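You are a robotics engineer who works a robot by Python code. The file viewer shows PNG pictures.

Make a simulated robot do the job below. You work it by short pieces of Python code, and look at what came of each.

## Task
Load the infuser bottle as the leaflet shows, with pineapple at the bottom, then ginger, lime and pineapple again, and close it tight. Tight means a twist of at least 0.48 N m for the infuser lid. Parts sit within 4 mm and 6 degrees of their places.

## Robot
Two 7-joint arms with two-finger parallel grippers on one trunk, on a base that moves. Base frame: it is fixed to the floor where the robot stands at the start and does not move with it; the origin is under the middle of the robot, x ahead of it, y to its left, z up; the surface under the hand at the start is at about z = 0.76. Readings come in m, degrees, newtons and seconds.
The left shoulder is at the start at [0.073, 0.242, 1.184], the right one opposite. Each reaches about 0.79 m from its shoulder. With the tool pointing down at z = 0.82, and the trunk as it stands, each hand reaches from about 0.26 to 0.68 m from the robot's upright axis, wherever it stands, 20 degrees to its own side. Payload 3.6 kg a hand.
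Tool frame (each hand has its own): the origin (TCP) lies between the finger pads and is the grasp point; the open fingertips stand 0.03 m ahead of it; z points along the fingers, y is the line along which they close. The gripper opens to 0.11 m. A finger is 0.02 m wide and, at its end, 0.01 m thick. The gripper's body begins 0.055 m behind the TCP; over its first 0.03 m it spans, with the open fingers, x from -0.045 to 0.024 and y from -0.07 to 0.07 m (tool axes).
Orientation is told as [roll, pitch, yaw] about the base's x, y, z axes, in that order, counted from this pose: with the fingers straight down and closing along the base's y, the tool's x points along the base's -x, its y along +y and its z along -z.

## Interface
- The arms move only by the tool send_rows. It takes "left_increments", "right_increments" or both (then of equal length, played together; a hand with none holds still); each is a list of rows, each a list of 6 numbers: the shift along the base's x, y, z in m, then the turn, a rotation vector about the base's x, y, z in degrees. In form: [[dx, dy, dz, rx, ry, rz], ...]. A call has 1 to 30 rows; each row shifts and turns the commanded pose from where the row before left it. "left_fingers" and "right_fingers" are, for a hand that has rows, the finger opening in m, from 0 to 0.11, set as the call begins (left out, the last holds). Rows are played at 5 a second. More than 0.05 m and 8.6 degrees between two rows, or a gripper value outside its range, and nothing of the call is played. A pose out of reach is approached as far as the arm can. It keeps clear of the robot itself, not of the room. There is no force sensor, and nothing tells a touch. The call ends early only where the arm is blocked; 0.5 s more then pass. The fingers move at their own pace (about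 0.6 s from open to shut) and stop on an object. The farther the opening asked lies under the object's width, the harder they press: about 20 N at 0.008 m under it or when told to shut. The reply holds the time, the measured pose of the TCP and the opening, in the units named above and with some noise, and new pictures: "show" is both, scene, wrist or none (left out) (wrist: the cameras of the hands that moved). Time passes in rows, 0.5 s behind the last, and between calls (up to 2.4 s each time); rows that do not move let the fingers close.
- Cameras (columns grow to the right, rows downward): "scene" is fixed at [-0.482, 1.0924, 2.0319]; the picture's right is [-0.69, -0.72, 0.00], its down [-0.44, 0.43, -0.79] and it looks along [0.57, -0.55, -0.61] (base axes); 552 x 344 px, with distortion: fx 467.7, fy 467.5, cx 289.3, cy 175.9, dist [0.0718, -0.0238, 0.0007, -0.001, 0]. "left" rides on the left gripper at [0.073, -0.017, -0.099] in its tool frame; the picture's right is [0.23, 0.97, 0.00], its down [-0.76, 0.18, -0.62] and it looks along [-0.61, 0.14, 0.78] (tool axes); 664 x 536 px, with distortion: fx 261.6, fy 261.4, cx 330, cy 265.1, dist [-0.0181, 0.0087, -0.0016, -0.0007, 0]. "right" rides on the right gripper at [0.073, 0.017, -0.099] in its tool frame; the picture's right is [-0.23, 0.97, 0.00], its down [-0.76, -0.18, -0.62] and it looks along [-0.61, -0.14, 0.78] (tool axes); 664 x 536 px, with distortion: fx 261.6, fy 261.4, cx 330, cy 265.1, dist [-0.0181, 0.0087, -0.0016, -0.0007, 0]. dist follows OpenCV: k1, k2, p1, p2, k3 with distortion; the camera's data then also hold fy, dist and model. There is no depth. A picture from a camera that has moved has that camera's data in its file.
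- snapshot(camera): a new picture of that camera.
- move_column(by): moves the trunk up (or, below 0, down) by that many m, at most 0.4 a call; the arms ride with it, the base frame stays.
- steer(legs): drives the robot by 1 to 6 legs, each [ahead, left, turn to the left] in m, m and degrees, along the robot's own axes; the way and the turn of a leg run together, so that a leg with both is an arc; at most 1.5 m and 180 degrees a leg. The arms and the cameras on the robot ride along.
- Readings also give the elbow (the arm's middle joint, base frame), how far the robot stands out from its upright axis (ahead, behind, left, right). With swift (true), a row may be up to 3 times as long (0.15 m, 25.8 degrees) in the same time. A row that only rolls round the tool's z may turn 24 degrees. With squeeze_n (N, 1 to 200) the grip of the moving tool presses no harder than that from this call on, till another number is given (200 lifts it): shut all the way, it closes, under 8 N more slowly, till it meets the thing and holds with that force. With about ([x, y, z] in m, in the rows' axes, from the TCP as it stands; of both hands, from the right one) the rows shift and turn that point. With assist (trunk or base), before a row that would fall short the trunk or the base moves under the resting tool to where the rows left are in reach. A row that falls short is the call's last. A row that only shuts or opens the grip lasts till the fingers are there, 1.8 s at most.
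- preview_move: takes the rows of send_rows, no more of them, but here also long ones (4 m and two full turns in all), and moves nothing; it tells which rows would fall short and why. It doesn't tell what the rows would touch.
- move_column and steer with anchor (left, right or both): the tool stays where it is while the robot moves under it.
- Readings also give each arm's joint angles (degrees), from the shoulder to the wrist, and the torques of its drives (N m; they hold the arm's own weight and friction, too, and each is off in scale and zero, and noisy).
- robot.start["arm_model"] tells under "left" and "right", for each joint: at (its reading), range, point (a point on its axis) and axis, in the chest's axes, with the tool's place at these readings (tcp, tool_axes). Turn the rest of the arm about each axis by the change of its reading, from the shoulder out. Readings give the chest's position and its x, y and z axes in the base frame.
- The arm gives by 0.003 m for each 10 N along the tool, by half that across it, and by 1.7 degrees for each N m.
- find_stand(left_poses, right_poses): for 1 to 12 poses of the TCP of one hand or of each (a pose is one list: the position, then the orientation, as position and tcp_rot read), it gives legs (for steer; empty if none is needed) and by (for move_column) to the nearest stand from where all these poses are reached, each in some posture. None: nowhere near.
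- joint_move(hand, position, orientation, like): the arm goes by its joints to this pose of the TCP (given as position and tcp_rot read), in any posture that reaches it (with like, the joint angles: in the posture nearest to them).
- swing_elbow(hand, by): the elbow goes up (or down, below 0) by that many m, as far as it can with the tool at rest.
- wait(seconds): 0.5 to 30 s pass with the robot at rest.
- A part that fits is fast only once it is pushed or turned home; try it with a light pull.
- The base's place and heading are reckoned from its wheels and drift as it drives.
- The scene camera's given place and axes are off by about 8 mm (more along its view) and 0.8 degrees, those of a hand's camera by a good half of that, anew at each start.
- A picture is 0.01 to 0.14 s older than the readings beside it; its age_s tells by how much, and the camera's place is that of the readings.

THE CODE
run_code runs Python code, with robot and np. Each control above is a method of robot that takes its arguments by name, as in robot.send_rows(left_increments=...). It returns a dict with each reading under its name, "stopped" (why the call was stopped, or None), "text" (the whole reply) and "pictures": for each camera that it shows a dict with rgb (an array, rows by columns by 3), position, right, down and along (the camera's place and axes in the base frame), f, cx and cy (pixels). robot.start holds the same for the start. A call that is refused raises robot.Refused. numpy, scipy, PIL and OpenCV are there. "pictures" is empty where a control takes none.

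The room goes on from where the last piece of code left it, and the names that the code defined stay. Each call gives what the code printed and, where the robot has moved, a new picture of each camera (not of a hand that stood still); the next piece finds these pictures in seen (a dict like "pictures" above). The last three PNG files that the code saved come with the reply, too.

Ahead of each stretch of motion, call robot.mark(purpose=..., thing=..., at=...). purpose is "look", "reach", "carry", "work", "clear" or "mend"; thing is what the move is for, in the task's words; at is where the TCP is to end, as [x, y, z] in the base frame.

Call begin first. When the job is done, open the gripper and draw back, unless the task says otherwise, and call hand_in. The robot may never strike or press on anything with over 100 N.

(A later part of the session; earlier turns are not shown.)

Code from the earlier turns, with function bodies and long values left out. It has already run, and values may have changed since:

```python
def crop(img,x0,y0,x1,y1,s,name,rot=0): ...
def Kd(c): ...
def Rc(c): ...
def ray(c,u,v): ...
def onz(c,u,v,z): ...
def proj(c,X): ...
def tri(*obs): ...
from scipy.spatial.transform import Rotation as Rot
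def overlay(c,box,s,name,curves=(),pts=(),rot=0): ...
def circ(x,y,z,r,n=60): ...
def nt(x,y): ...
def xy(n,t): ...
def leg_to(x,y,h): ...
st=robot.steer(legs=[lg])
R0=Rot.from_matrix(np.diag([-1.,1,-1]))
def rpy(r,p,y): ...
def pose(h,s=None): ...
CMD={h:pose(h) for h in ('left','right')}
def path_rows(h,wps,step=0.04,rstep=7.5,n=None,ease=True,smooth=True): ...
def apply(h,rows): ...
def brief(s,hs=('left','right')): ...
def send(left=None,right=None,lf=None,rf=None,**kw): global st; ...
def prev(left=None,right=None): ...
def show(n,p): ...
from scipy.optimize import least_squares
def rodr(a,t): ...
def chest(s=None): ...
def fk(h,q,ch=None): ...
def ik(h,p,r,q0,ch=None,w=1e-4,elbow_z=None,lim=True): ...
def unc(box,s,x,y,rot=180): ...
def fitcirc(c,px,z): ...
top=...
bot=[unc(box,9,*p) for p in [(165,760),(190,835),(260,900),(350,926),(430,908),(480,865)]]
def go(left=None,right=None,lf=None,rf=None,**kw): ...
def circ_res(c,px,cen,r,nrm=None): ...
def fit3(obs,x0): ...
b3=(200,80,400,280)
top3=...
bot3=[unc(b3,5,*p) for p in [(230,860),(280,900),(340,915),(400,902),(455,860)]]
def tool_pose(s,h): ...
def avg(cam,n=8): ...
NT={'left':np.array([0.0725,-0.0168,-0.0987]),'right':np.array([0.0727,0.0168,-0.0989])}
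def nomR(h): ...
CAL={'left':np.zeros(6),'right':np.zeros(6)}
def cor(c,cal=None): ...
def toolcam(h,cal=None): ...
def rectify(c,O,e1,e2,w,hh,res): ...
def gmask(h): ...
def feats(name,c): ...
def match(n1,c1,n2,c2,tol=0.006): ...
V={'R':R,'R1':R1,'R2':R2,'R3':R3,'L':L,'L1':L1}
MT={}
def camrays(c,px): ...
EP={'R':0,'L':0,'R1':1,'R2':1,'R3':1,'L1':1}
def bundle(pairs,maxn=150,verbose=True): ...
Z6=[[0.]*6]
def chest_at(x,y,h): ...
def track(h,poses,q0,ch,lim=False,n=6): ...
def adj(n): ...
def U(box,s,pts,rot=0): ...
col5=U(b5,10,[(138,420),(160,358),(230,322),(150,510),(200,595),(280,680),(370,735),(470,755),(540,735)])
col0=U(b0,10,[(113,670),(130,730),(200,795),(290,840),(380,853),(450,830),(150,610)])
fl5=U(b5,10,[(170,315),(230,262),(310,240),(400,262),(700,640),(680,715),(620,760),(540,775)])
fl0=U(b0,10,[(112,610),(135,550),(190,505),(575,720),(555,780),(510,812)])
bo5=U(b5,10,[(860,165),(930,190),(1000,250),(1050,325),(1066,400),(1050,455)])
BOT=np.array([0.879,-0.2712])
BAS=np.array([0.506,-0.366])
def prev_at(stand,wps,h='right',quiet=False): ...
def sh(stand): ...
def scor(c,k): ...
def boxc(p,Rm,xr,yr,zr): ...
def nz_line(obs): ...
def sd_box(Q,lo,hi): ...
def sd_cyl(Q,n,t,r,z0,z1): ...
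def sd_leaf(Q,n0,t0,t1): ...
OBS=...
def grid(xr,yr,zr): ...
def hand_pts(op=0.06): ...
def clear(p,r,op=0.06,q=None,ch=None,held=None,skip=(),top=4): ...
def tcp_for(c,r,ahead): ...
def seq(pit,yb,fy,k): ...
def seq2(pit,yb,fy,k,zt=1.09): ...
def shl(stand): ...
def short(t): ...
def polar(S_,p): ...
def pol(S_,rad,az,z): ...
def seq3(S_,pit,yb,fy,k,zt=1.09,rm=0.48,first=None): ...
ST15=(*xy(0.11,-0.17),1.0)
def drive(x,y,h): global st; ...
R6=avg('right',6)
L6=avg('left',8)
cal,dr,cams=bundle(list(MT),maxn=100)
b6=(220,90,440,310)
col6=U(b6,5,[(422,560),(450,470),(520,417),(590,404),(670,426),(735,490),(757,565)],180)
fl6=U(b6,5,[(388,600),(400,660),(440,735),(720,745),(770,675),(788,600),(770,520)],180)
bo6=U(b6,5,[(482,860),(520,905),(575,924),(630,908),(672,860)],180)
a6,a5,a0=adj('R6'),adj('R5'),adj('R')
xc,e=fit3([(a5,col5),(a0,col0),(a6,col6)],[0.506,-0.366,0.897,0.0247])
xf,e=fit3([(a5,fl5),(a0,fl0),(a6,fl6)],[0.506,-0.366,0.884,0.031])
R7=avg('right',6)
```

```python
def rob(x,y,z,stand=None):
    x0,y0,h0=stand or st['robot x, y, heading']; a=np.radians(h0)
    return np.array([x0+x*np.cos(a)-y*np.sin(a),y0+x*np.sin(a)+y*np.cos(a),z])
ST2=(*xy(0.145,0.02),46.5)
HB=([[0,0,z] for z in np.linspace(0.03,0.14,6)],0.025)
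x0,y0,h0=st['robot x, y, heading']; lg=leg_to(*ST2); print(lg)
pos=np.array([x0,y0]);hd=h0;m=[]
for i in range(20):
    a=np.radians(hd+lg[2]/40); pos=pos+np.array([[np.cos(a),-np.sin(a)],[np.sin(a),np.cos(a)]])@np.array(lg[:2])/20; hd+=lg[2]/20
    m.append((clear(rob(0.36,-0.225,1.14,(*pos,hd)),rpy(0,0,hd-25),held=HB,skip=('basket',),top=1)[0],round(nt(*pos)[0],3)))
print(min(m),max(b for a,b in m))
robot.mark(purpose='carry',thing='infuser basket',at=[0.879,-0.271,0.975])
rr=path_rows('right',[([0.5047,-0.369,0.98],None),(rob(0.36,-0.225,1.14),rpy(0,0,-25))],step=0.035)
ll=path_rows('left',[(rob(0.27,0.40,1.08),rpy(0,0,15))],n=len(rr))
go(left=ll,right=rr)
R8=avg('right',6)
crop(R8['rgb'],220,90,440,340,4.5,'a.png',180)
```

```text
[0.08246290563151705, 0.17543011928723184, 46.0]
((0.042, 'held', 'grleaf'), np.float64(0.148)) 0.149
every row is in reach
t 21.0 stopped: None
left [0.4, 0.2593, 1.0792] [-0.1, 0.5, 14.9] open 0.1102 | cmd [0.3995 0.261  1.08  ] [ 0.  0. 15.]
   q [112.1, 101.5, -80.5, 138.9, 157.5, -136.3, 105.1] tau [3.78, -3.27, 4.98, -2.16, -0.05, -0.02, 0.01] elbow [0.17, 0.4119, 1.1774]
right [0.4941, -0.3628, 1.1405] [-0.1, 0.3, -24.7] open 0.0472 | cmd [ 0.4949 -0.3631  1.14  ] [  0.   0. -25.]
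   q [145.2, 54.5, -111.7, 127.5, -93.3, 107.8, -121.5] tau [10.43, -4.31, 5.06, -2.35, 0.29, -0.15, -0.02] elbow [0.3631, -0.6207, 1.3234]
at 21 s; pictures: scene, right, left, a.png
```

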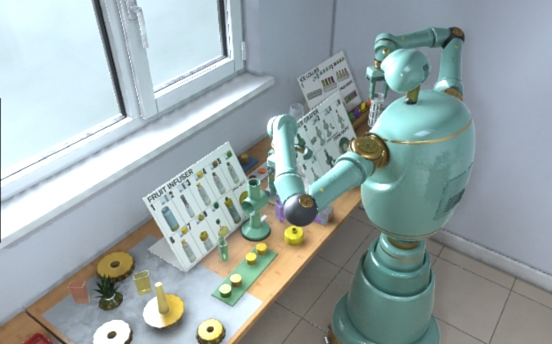

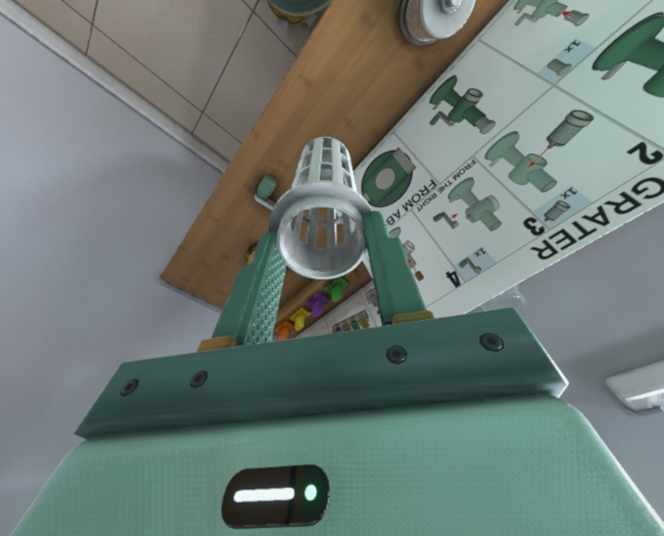

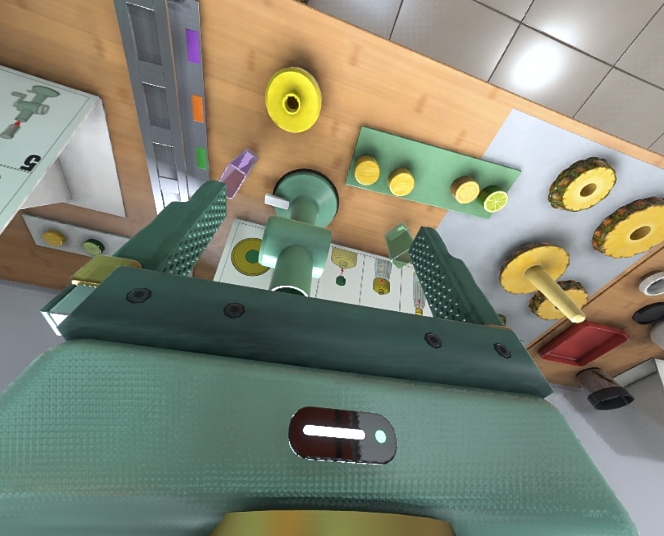

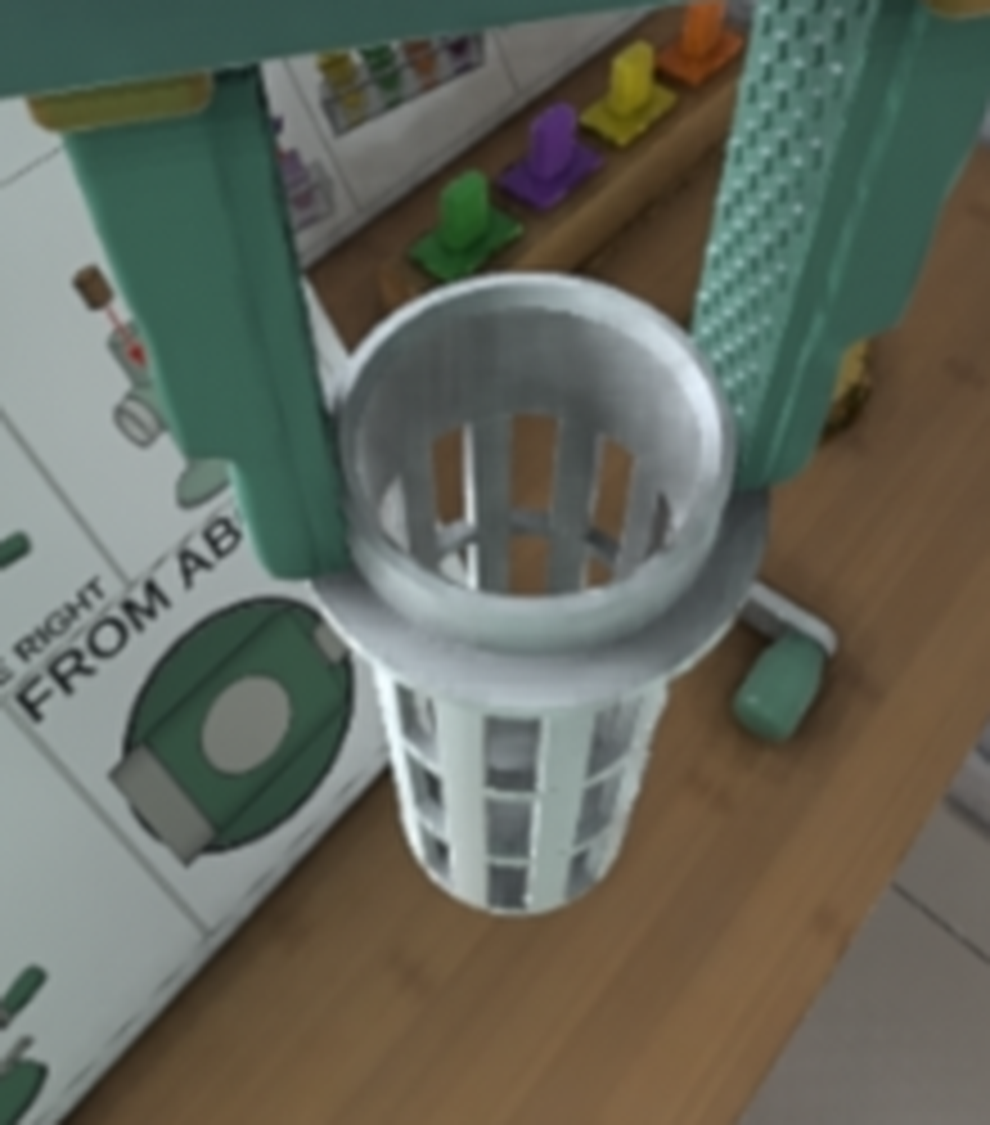

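```python
L8=avg('left',8);V['L8']=L8;EP['L8']=2
t=prev_at(ST2,[([*xy(0.72,-0.03),1.13],rpy(0,0,-15)),([*xy(0.79,-0.22),1.125],rpy(0,0,-45)),([*BOT,1.115],rpy(0,0,-65)),([*BOT,0.975],rpy(0,0,-65))])
assert 'every row' in t
drive(*ST2)
R9=avg('right',6);V['R9']=R9;EP['R9']=3
L9=avg('left',6);V['L9']=L9;EP['L9']=3
```

```text
every row is in reach
[0.1411, 0.045, 47.6] [0.412, 0.304, 0.619, 0.55]
t 23.6 stopped: None
left [0.0279, 0.512, 1.0801] [0.2, 0.4, 61.7] open 0.1102 | cmd [0.0279 0.512  1.0801] [ 0.2  0.4 61.7]
   q [112.0, 101.5, -80.4, 139.0, 157.6, -136.4, 105.3] tau [3.84, -3.26, 4.93, -2.22, -0.01, -0.01, 0.01] elbow [-0.2385, 0.4476, 1.1809]
right [0.5472, 0.156, 1.1399] [-0.1, 0.2, 22.2] open 0.0472 | cmd [0.5472 0.156  1.1399] [-0.1  0.2 22.2]
   q [145.1, 54.5, -111.7, 127.5, -93.3, 107.7, -121.4] tau [10.56, -3.97, 5.55, -1.91, 0.29, -0.18, -0.14] elbow [0.6443, -0.1163, 1.3222]
at 24 s; pictures: scene, right, left
```

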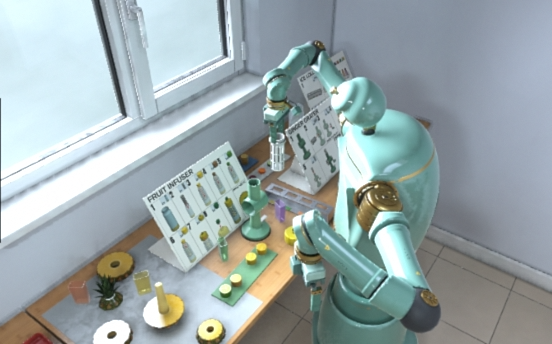

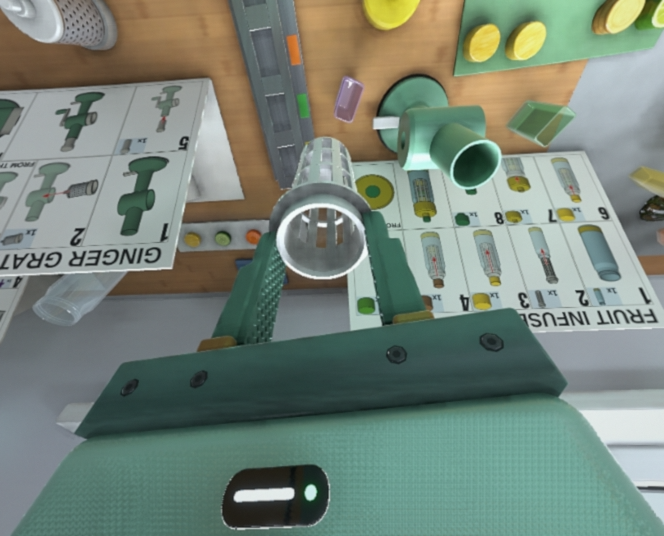

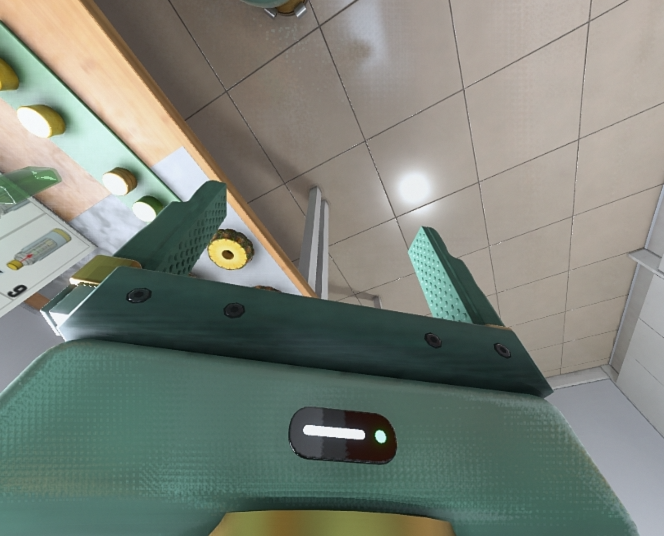

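```python
for a,b in [('R9','R5'),('R9','R1'),('R9','L6'),('R9','L8'),('R9','L1'),('L8','L1'),('L8','L6'),('L9','L8'),('L9','R9'),('R9','R6')]:
    MT[a,b]=match(a,V[a],b,V[b],tol=0.009); print(a,b,len(MT[a,b]),end='; ')
cal,dr,cams=bundle(list(MT),maxn=80); CAL.update({k:v.copy() for k,v in cal.items()})
def to_now(p,ep=3):
    d=dr[ep]; p=np.array(p,float); q=p.copy(); q[:2]=Rot.from_rotvec([0,0,-d[2]]).as_matrix()[:2,:2]@(p[:2]-d[:2]); return q
def to_ref(p,ep=3):
    d=dr[ep]; p=np.array(p,float); q=p.copy(); q[:2]=Rot.from_rotvec([0,0,d[2]]).as_matrix()[:2,:2]@p[:2]+d[:2]; return q
xb,e=fit3([(adj('R2'),top),(adj('R3'),top3)],[0.881,-0.278,0.94,0.031]);print(xb,e,to_now(xb[:3]))
# basket in the hand
b7=(220,90,440,340); tc=toolcam('right'); tc['rgb']=R8['rgb']
c8=U(b7,4.5,[(338,440),(365,355),(440,292),(535,271),(630,290),(705,360),(735,450)],180)
f8=U(b7,4.5,[(315,590),(365,655),(690,665),(745,600),(768,520)],180)
bt8=U(b7,4.5,[(410,845),(450,895),(515,914),(580,897),(620,850)],180)
print('collar',fitcirc(tc,c8,0.0206),'flange',fitcirc(tc,f8,0.034),'bottom',fitcirc(tc,bt8,0.1585))
overlay(adj('R9'),(20,250,140,340),8,'a.png',[circ(*xb[:3],xb[3])],rot=180)
crop(R9['rgb'],400,140,664,340,5,'b.png',180)
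```

```text
R9 R5 711; R9 R1 784; R9 L6 1106; R9 L8 240; R9 L1 297; L8 L1 1351; L8 L6 433; L9 L8 20; L9 R9 28; R9 R6 157; left dt mm [ 3.4  4.  -2.6] dr deg [ 0.13 -0.17 -0.13] sd [0.3 0.3 0.4] [0.1  0.08 0.06]
right dt mm [ 3.9 -6.6 -1.5] dr deg [-0.32  0.25 -0.18] sd [0.3 0.3 0.4] [0.08 0.07 0.06]
drift {0: (array([ 0.0005, -0.0022]), np.float64(0.57)), 2: (array([-0.0007, -0.0024]), np.float64(0.44)), 3: (array([-0.0013,  0.0005]), np.float64(-0.68)), 1: (array([0., 0.]), np.float64(0.0))} rms 0.8864195214494903
[ 0.8781 -0.2708  0.9408  0.031 ] 0.2979889286656221 [ 0.8826 -0.2609  0.9408]
collar (array([-0.0004, -0.001 ,  0.0236]), np.float64(0.000570277386452045)) flange (array([ 0.0007, -0.0003,  0.0302]), np.float64(8.644994346541923e-05)) bottom (array([-0.001 , -0.0004,  0.0247]), np.float64(0.00021988461381905813))
at 24 s; pictures: a.png, b.png
```

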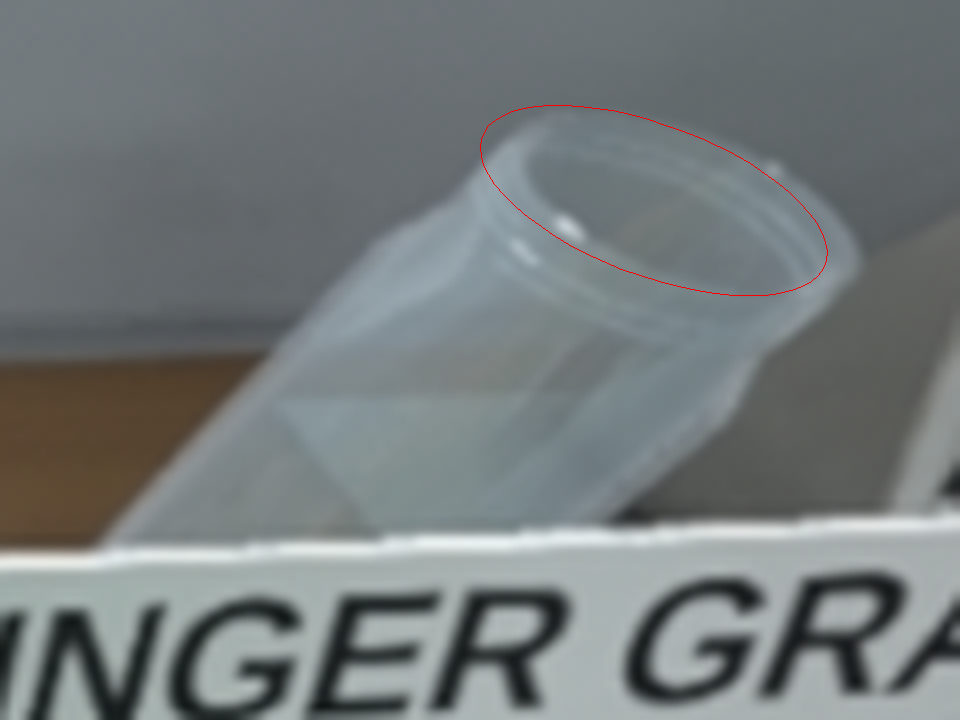

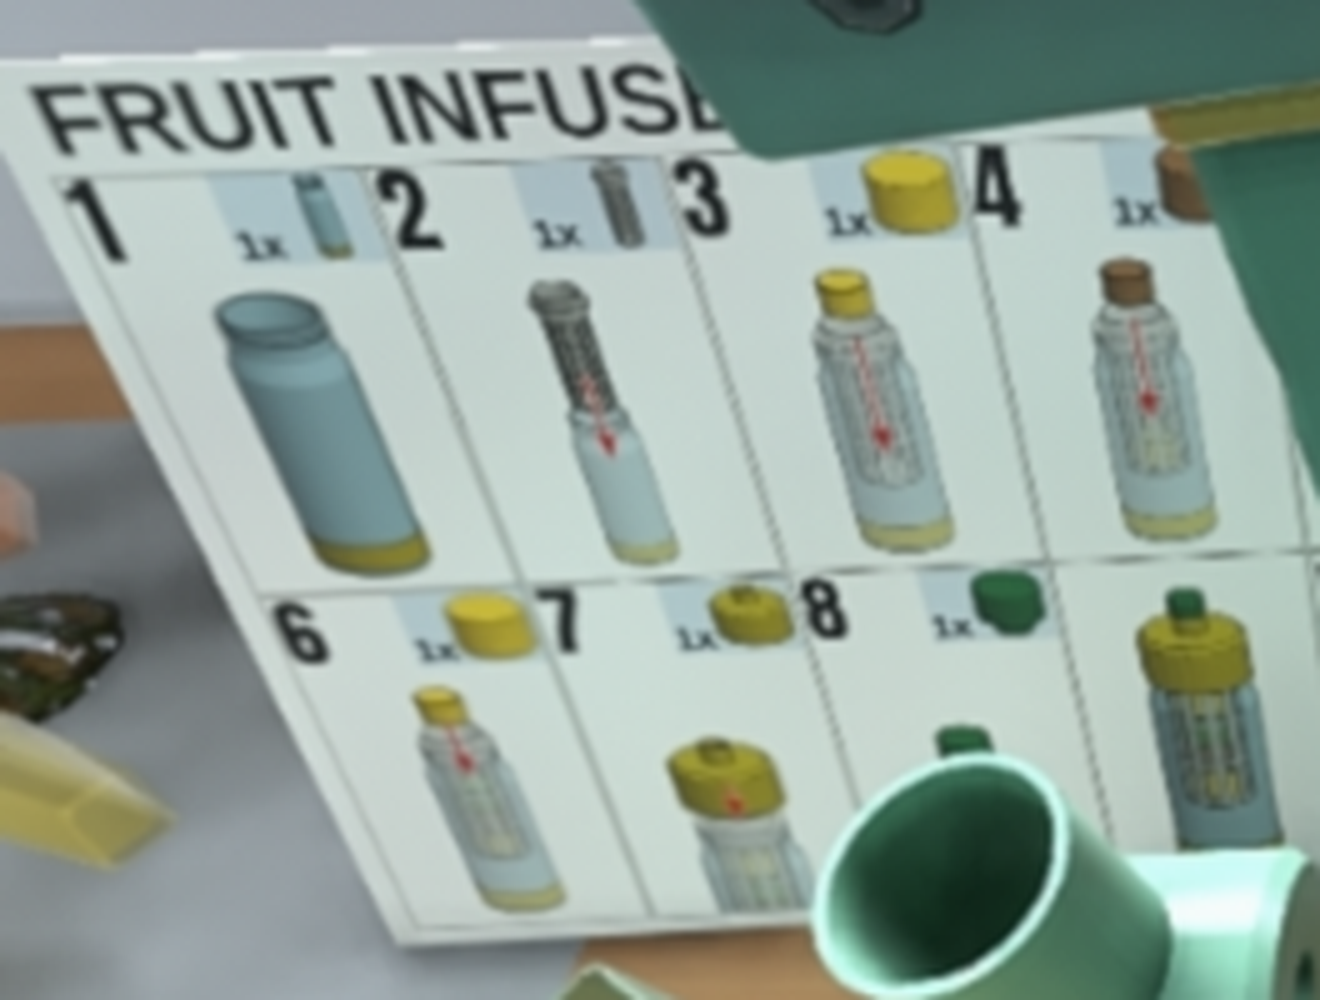

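```python
_clear=clear
def clear(p,r,op=0.06,q=None,ch=None,held=None,skip=(),top=4):
    d=dr[EPN]; Z=Rot.from_rotvec([0,0,d[2]])
    if q is not None:
        cp,cR=ch or chest(); ch=(to_ref(cp,EPN),Z.as_matrix()@cR)
    return _clear(to_ref(p,EPN),Z*r,op,q,ch,held,skip,top)
EPN=3
def NT_(n,t,z): return to_now([*xy(n,t),z],EPN)
def check(rows,op=0.06,held=None,skip=(),arm=True,h='right',verbose=False):
    p,r=CMD[h]; q=np.array(st['right_joint angles'],float); best={}
    for i,w in enumerate(rows):
        for k in range(2):
            p=p+np.array(w[:3])/2; r=Rot.from_rotvec(np.array(w[3:])/2,degrees=True)*r
            if arm and k==1: q,e,er=ik('right',p,r,q)
            for d,a,b in clear(p,r,op,q if (arm and k==1) else None,None,held,skip,top=6):
                if d<best.get((a,b),(9,))[0]: best[a,b]=(d,i)
        if verbose: print(i,p,q.round(0))
    print('clearances',sorted((v[0],k,v[1]) for k,v in best.items())[:6],'q end',q.round(0))
OBS.pop('basket')
BN=to_now(xb[:3]); print(BN)
rows=path_rows('right',[(NT_(0.70,-0.025,1.135),rpy(0,0,-8)),(NT_(0.78,-0.2,1.128),rpy(0,0,-38)),([BN[0],BN[1],1.118],rpy(0,0,-62))],step=0.04)
check(rows,0.05,HB)
prev(right=rows+[[0,0,-0.15,0,0,0]])
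```

```text
[ 0.8826 -0.2609  0.9408]
clearances [(0.013, ('held', 'bottle'), 15), (0.062, ('body', 'wall'), 13), (0.062, ('fing', 'sill'), 13), (0.065, ('held', 'grleaf'), 6), (0.071, ('held', 'sill'), 14), (0.071, ('wrist', 'wall'), 14)] q end [  57.   93.  -22.   54. -164.  147. -171.]
every row is in reach
at 24 s; pictures: scene
```

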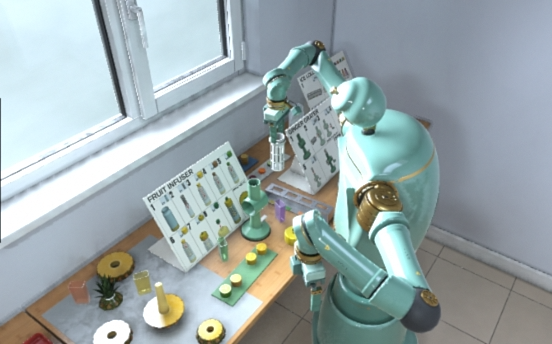

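```python
go(right=rows)
R10=avg('right',8);V['R10']=R10;EP['R10']=3
overlay(cor(R10),(265,85,385,205),9,'a.png',[circ(*BN,0.031),circ(BN[0],BN[1],0.76,0.037)],rot=180)
crop(R10['rgb'],265,85,385,205,9,'b.png',180)
print(st['text'])
```

```text
every row is in reach
t 28.3 stopped: None
right [0.88, -0.2626, 1.1182] [0.2, -0.1, -62.3] open 0.0472 | cmd [ 0.8826 -0.2609  1.118 ] [  0.   0. -62.]
   q [71.4, 92.5, -36.1, 54.2, -165.0, 147.0, -170.5] tau [5.92, 8.51, 4.45, 2.47, 0.27, -0.12, -0.07] elbow [0.6083, -0.266, 1.2085]
clock: 28.3
left_position: [0.0279, 0.5122, 1.0799]
left_tcp_rot: [0.1, 0.4, 61.7]
left_opening: 0.1102
left_joint angles: [112.0, 101.5, -81.7, 139.1, 155.8, -135.2, 104.3]
left_joint torques: [4.46, -2.91, 4.86, -2.2, -0.04, 0.09, -0.02]
left_elbow: [-0.2398, 0.4477, 1.1838]
right_position: [0.88, -0.2626, 1.1182]
right_tcp_rot: [0.2, -0.1, -62.3]
right_opening: 0.0472
right_joint angles: [71.4, 92.5, -36.1, 54.2, -165.0, 147.0, -170.5]
right_joint torques: [5.92, 8.51, 4.45, 2.47, 0.27, -0.12, -0.07]
right_elbow: [0.6083, -0.266, 1.2085]
right joints allow a turn about the tool's z of: [340.0, -10.0]
trunk travel left (down, up): [-0.298, 0.465]
robot x, y, heading: [0.1411, 0.0449, 47.6]
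stands out: [0.336, 0.304, 0.62, 0.8]
chest position: [0.1784, 0.0845, 1.1908]
chest axes: [[0.6686, 0.7293, -0.1454], [-0.7371, 0.6758, 0.0001], [0.0983, 0.1071, 0.9894]]
at 28 s; pictures: scene, right, a.png, b.png
```

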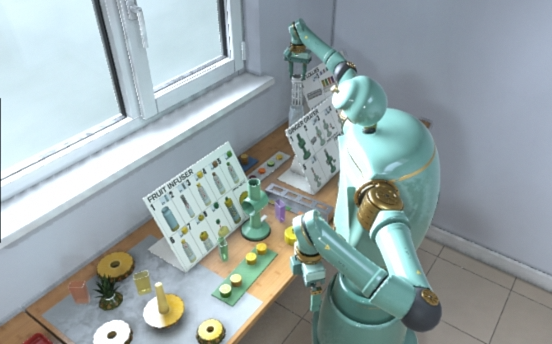

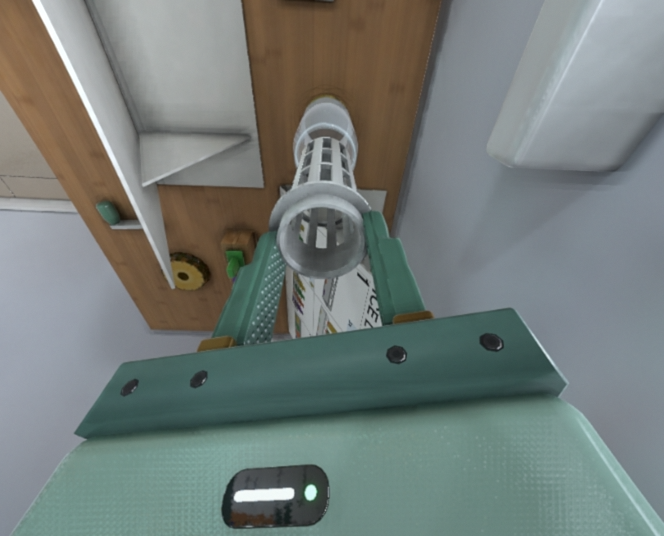

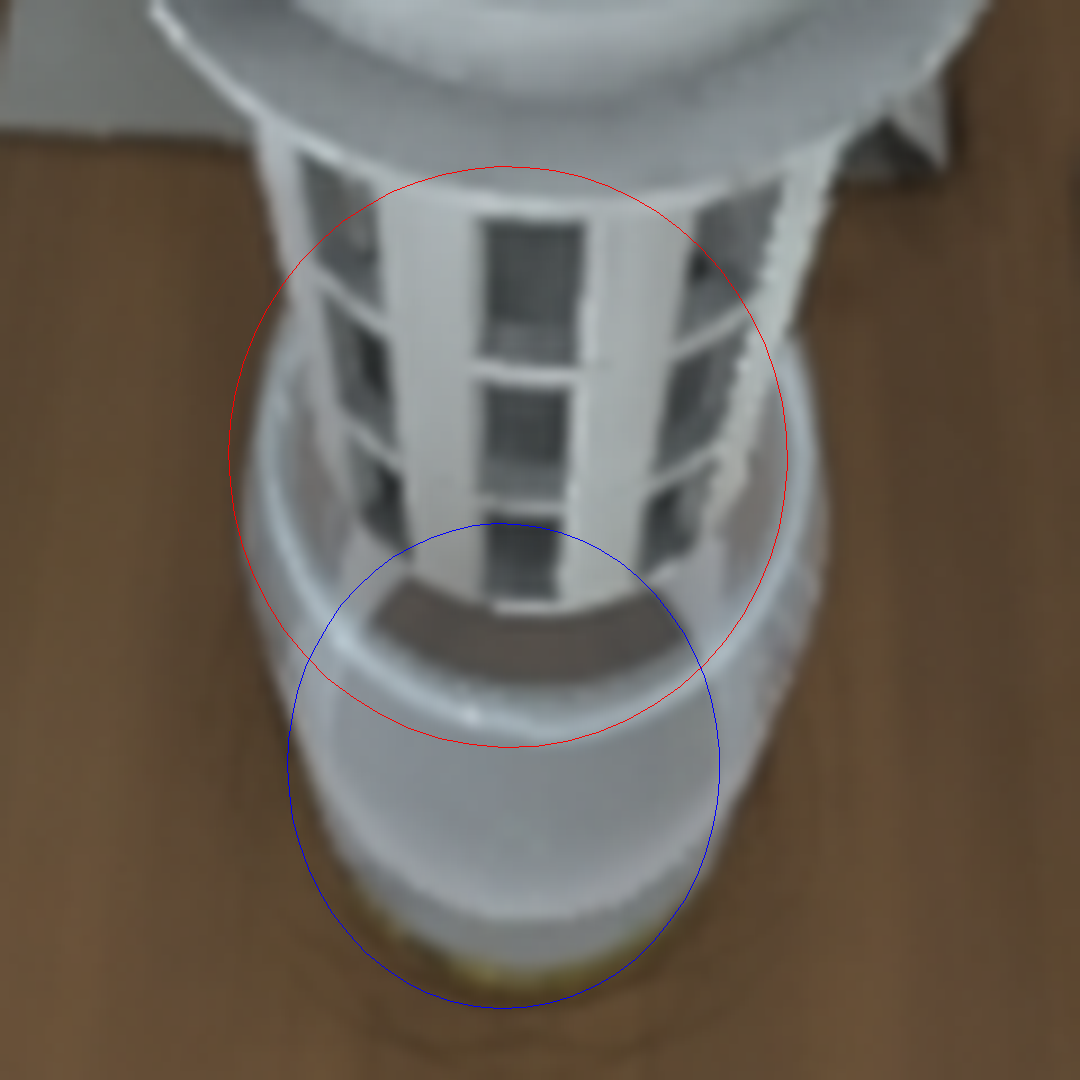

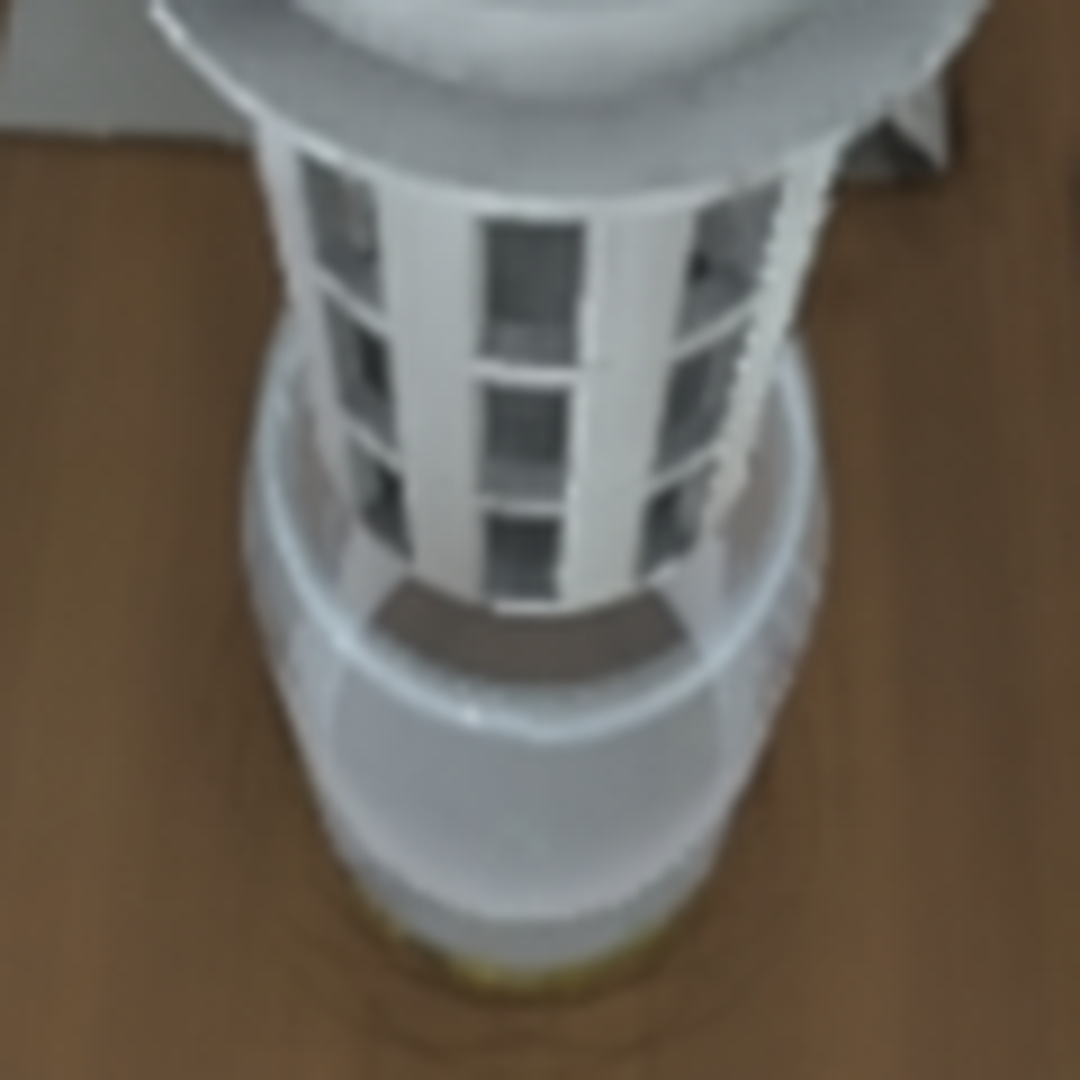

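```python
b10=(265,85,385,205); c=cor(R10)
base10=U(b10,9,[(360,895),(400,942),(470,987),(530,997),(600,980),(660,935)],180)
def fitc_r(c,px,z,r):
    Pp=np.array([onz(c,u,v,z)[:2] for u,v in px]); x0=fitcirc(c,px,z)[0][:2]
    s=least_squares(lambda a:np.linalg.norm(Pp-a,axis=1)-r,x0); return s.x,np.abs(s.fun).max()
print('base',fitcirc(c,base10,0.76),fitc_r(c,base10,0.76,0.037))
print('R3 base',fitc_r(adj('R3'),bot3,0.76,0.037),'R2',fitc_r(adj('R2'),bot,0.76,0.037),xb)
bead3=U(b3,5,[(160,600),(240,668),(340,686),(440,668),(520,600)],180)
bead10=U(b10,9,[(268,470),(295,570),(345,640),(420,700),(550,735),(650,705),(740,630),(790,540),(803,450)],180)
for z in (0.925,0.93,0.935): print('bead',z,fitcirc(adj('R3'),bead3,z),fitcirc(c,bead10,z))
print('top',fitcirc(c,U(b10,9,[(258,440),(272,350),(800,350),(815,440),(530,712)],180),0.940))
bb10=U(b10,9,[(355,525),(410,578),(500,610),(545,613),(640,590),(705,535)],180)
print('basket bottom',fitc_r(c,bb10,1.1182-0.1585,0.0245),fitcirc(c,bb10,1.1182-0.1585))
print(c['position']-(rpy(*st['right_tcp_rot'])*R0).apply(toolcam('right')['position']))
```

```text
base (array([ 0.8787, -0.2598,  0.0332]), np.float64(0.00025818441569826905)) (array([ 0.8793, -0.2641]), np.float64(0.0008372157137060271))
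R3 base (array([ 0.8773, -0.2701]), np.float64(6.372904654979722e-05)) R2 (array([ 0.8774, -0.2713]), np.float64(0.000225251030560418)) [ 0.8781 -0.2708  0.9408  0.031 ]
bead 0.925 (array([ 0.8799, -0.272 ,  0.0326]), np.float64(0.00034366588420844946)) (array([ 0.8806, -0.2664,  0.0314]), np.float64(0.0004907063333965955))
bead 0.93 (array([ 0.8782, -0.2708,  0.0317]), np.float64(0.0003343450534236819)) (array([ 0.8803, -0.265 ,  0.0308]), np.float64(0.0004821927383542833))
bead 0.935 (array([ 0.8764, -0.2697,  0.0308]), np.float64(0.0003250242226894434)) (array([ 0.88  , -0.2636,  0.0303]), np.float64(0.00047367914334161404))
top (array([ 0.8803, -0.2649,  0.031 ]), np.float64(0.00030049844322340563))
basket bottom (array([ 0.8807, -0.2635]), np.float64(0.00017489220704761457)) (array([ 0.8806, -0.2631,  0.0241]), np.float64(0.0001663187133017635))
[ 0.8808 -0.2634  1.1173]
at 28 s; pictures: none, as the robot has not moved
```

```python
BN=np.array([0.880,-0.2648,0.940])
go(right=path_rows('right',[([0.8805,-0.2635,1.103],rpy(0,0,-66))],n=2))
R11=avg('right',8)
overlay(cor(R11),(265,85,385,205),9,'a.png',[circ(*BN,0.031),circ(BN[0],BN[1],0.76,0.037)],rot=180)
def tcp_cam(c):
    M=Rc(c)@nomR('right').T; return c['position']-M@NT['right'],(Rot.from_matrix(M)*R0.inv()).as_euler('xyz',degrees=True)
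print(tcp_cam(R11))
```

```text
every row is in reach
t 29.2 stopped: None
right [0.8779, -0.2645, 1.1044] [0.0, -0.1, -66.0] open 0.0472 | cmd [ 0.8805 -0.2635  1.103 ] [  0.   0. -66.]
   q [70.7, 95.3, -43.7, 56.5, -150.1, 136.4, -156.9] tau [5.19, 7.99, 5.39, 1.85, 0.24, -0.07, -0.11] elbow [0.5974, -0.2777, 1.2165]
(array([ 0.8776, -0.2655,  1.1028]), array([  0.0677,  -0.0661, -66.1552]))
at 29 s; pictures: scene, right, a.png
```

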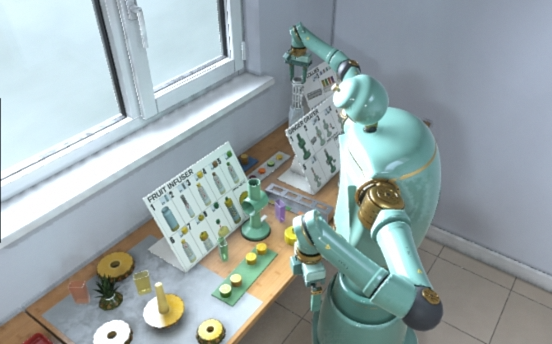

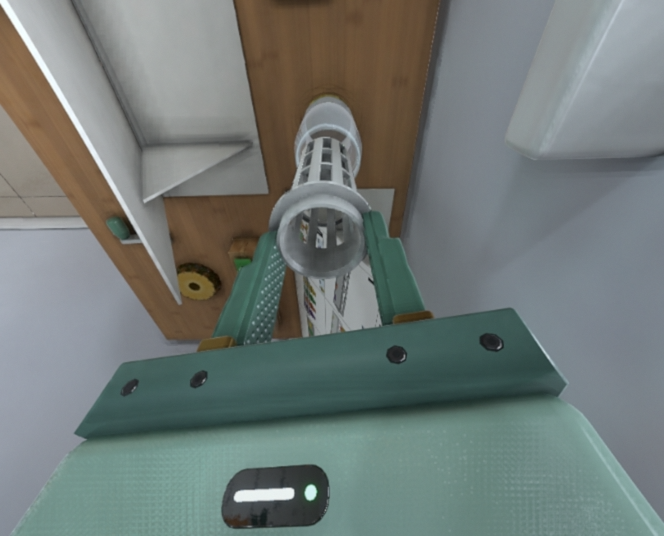

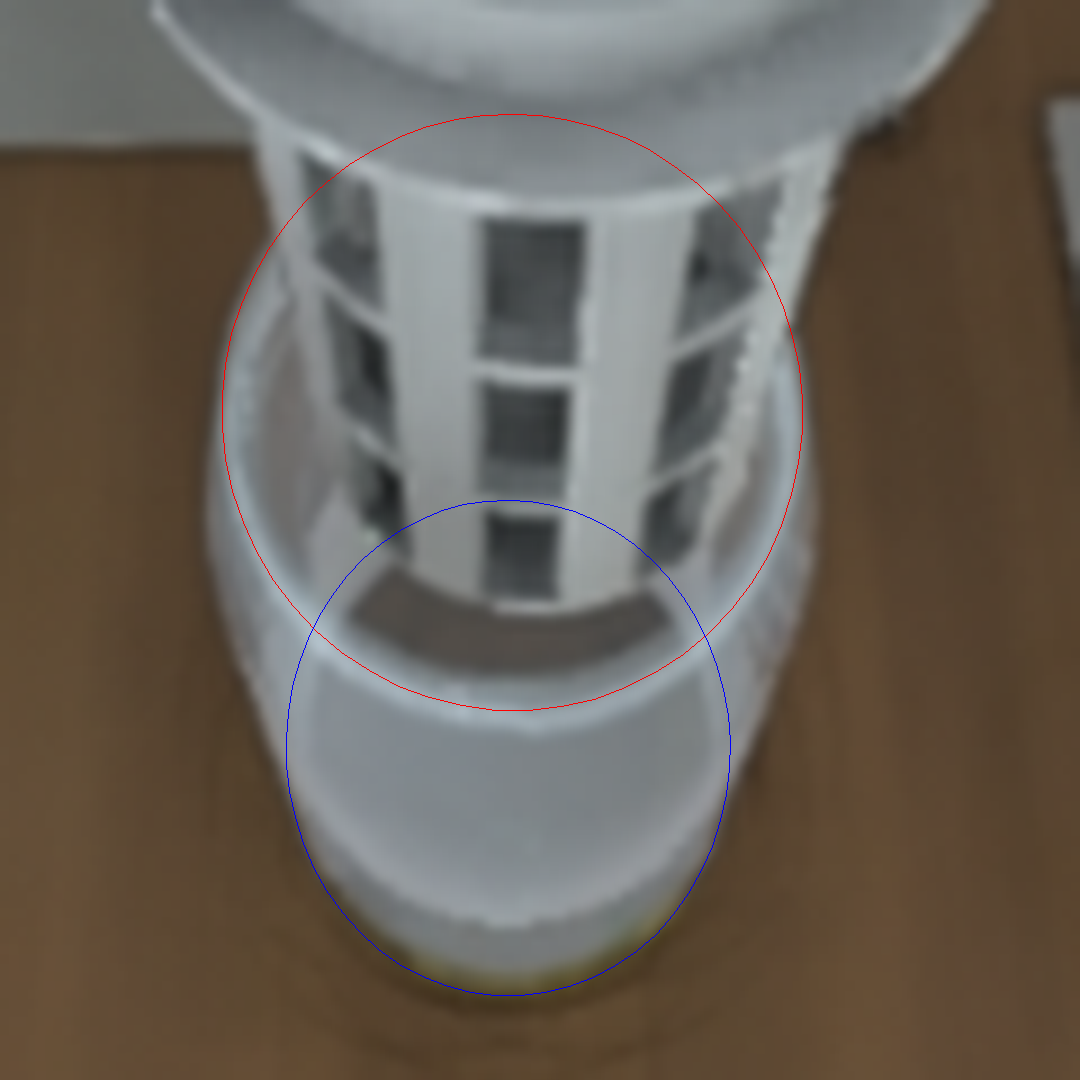

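```python
CMD['right']=(CMD['right'][0]+[-0.0025,-0.0018,0.0],CMD['right'][1])
T=[0.880,-0.2639]
rows=[[T[0]-CMD['right'][0][0],T[1]-CMD['right'][0][1],-0.002,0,0,0]]+[[0,0,d,0,0,0] for d in (-0.008,-0.015,-0.025,-0.025,-0.025,-0.014,-0.007)]
rows=[[float(v) for v in r] for r in rows]
go(right=rows)
R12=avg('right',6);print(tcp_cam(R12))
crop(R12['rgb'],220,90,440,340,4.5,'a.png',180)
S3=avg('scene',6);crop(S3['rgb'],270,60,330,140,12,'b.png')
```

```text
every row is in reach
t 31.1 stopped: None
right [0.8821, -0.2602, 0.9805] [-0.2, 0.0, -66.2] open 0.0472 | cmd [ 0.88   -0.2639  0.982 ] [  0.   0. -66.]
   q [71.0, 97.3, -73.4, 59.8, -112.6, 99.6, -134.4] tau [4.85, 9.02, 5.57, -0.2, 0.3, -0.09, -0.03] elbow [0.5971, -0.2817, 1.2049]
(array([ 0.8816, -0.2634,  0.9808]), array([ -0.1623,  -0.0165, -66.1069]))
at 31 s; pictures: scene, right, a.png, b.png
```

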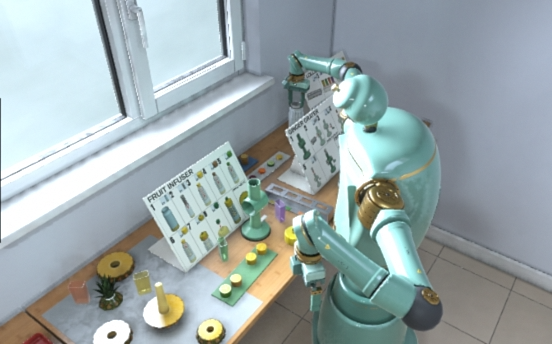

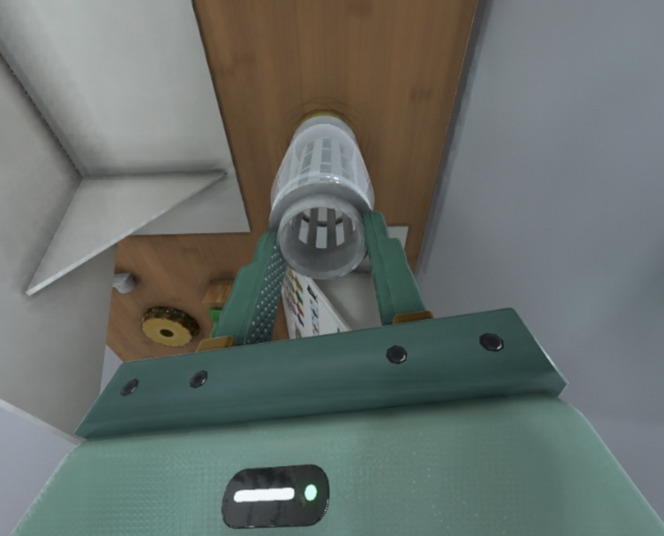

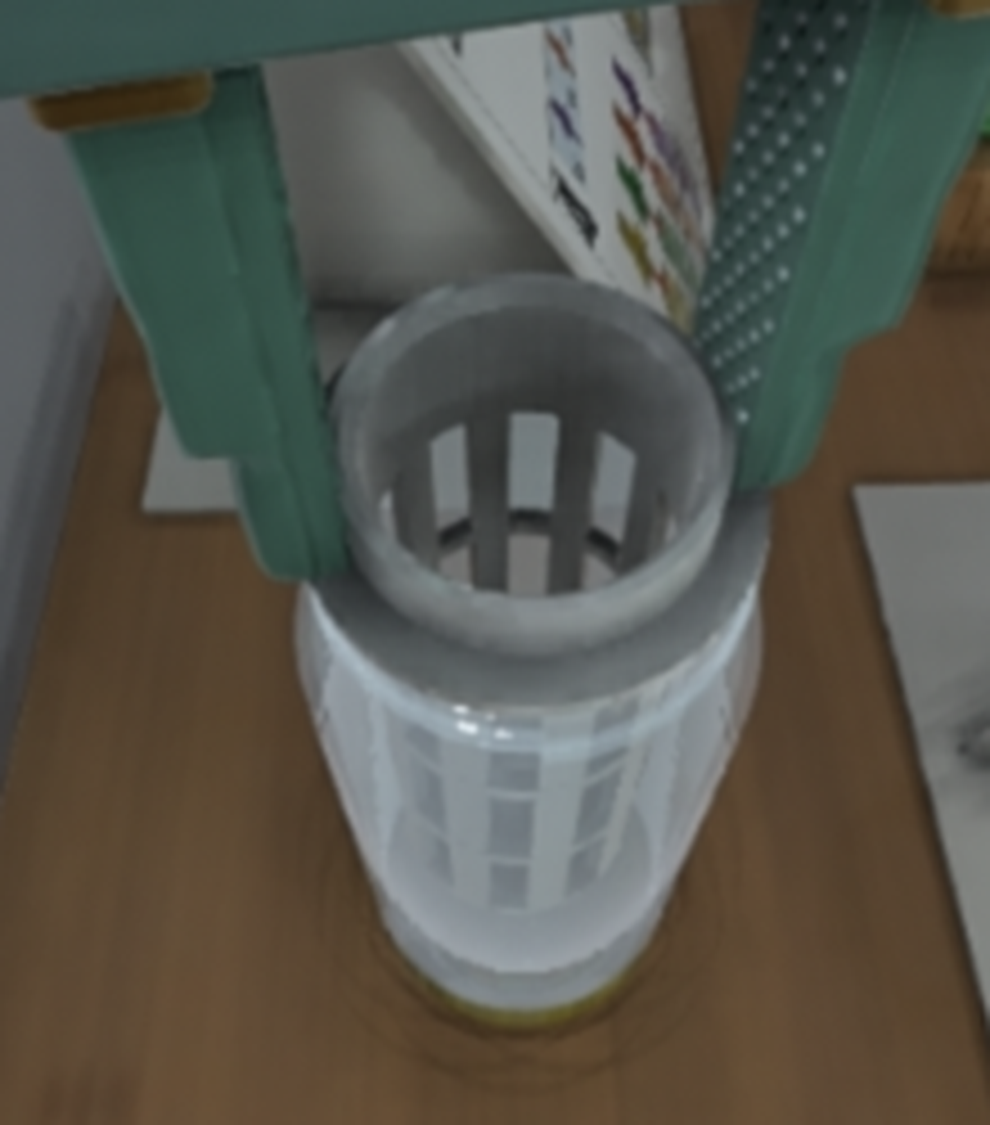

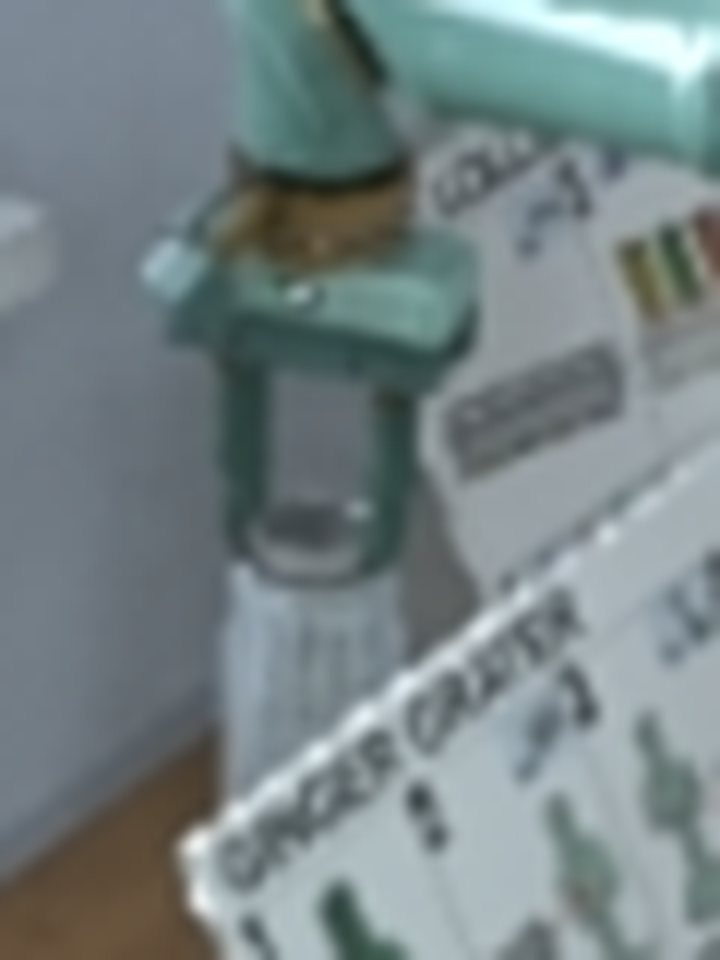

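```python
go(right=[[-0.0005,-0.0005,-0.005,0,0,0],[0,0,-0.003,0,0,0]])
R13=avg('right',6);print(tcp_cam(R13))
tc=toolcam('right');tc['rgb']=R13['rgb']
crop(R13['rgb'],250,110,400,290,6,'a.png',180)
```

```text
every row is in reach
t 31.8 stopped: None
right [0.8818, -0.2627, 0.9769] [0.3, -0.1, -66.2] open 0.0472 | cmd [ 0.8795 -0.2644  0.974 ] [  0.   0. -66.]
   q [72.0, 97.8, -73.9, 60.1, -112.7, 99.7, -134.6] tau [3.35, 5.21, 3.35, 0.93, 0.39, 0.12, -0.09] elbow [0.5939, -0.2829, 1.2019]
(array([ 0.8799, -0.2614,  0.9775]), array([  0.2281,  -0.0597, -66.2578]))
at 32 s; pictures: scene, a.png
```

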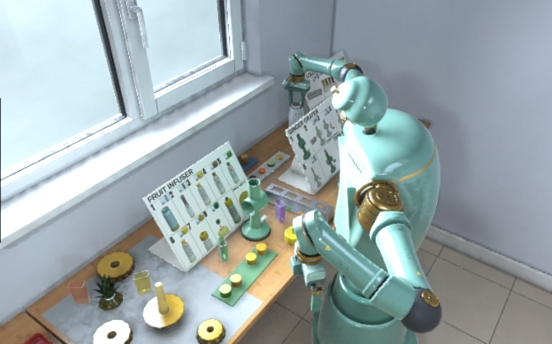

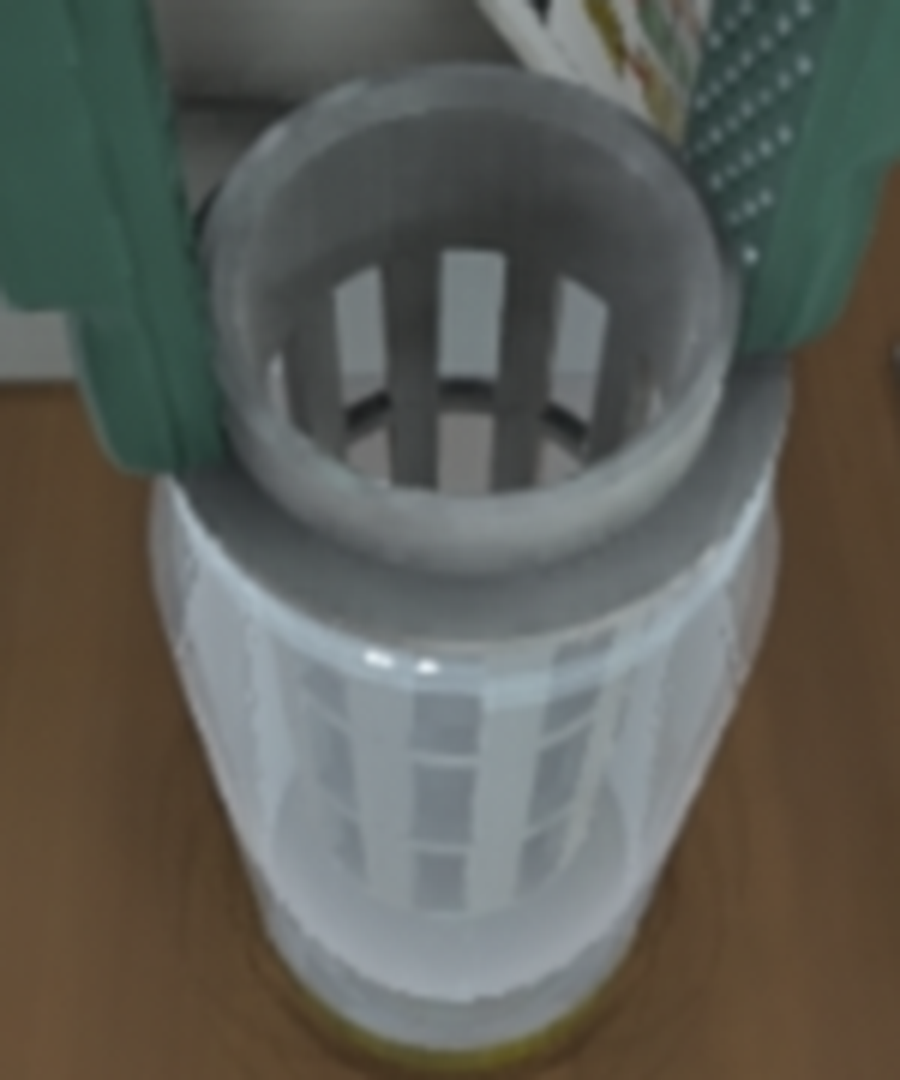

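```python
crop(L6['rgb'],460,95,664,175,7,'a.png')
crop(L8['rgb'],345,140,525,225,8,'b.png')
crop(R9['rgb'],450,0,664,80,7,'c.png')
```

```text
at 32 s; pictures: a.png, b.png, c.png
```

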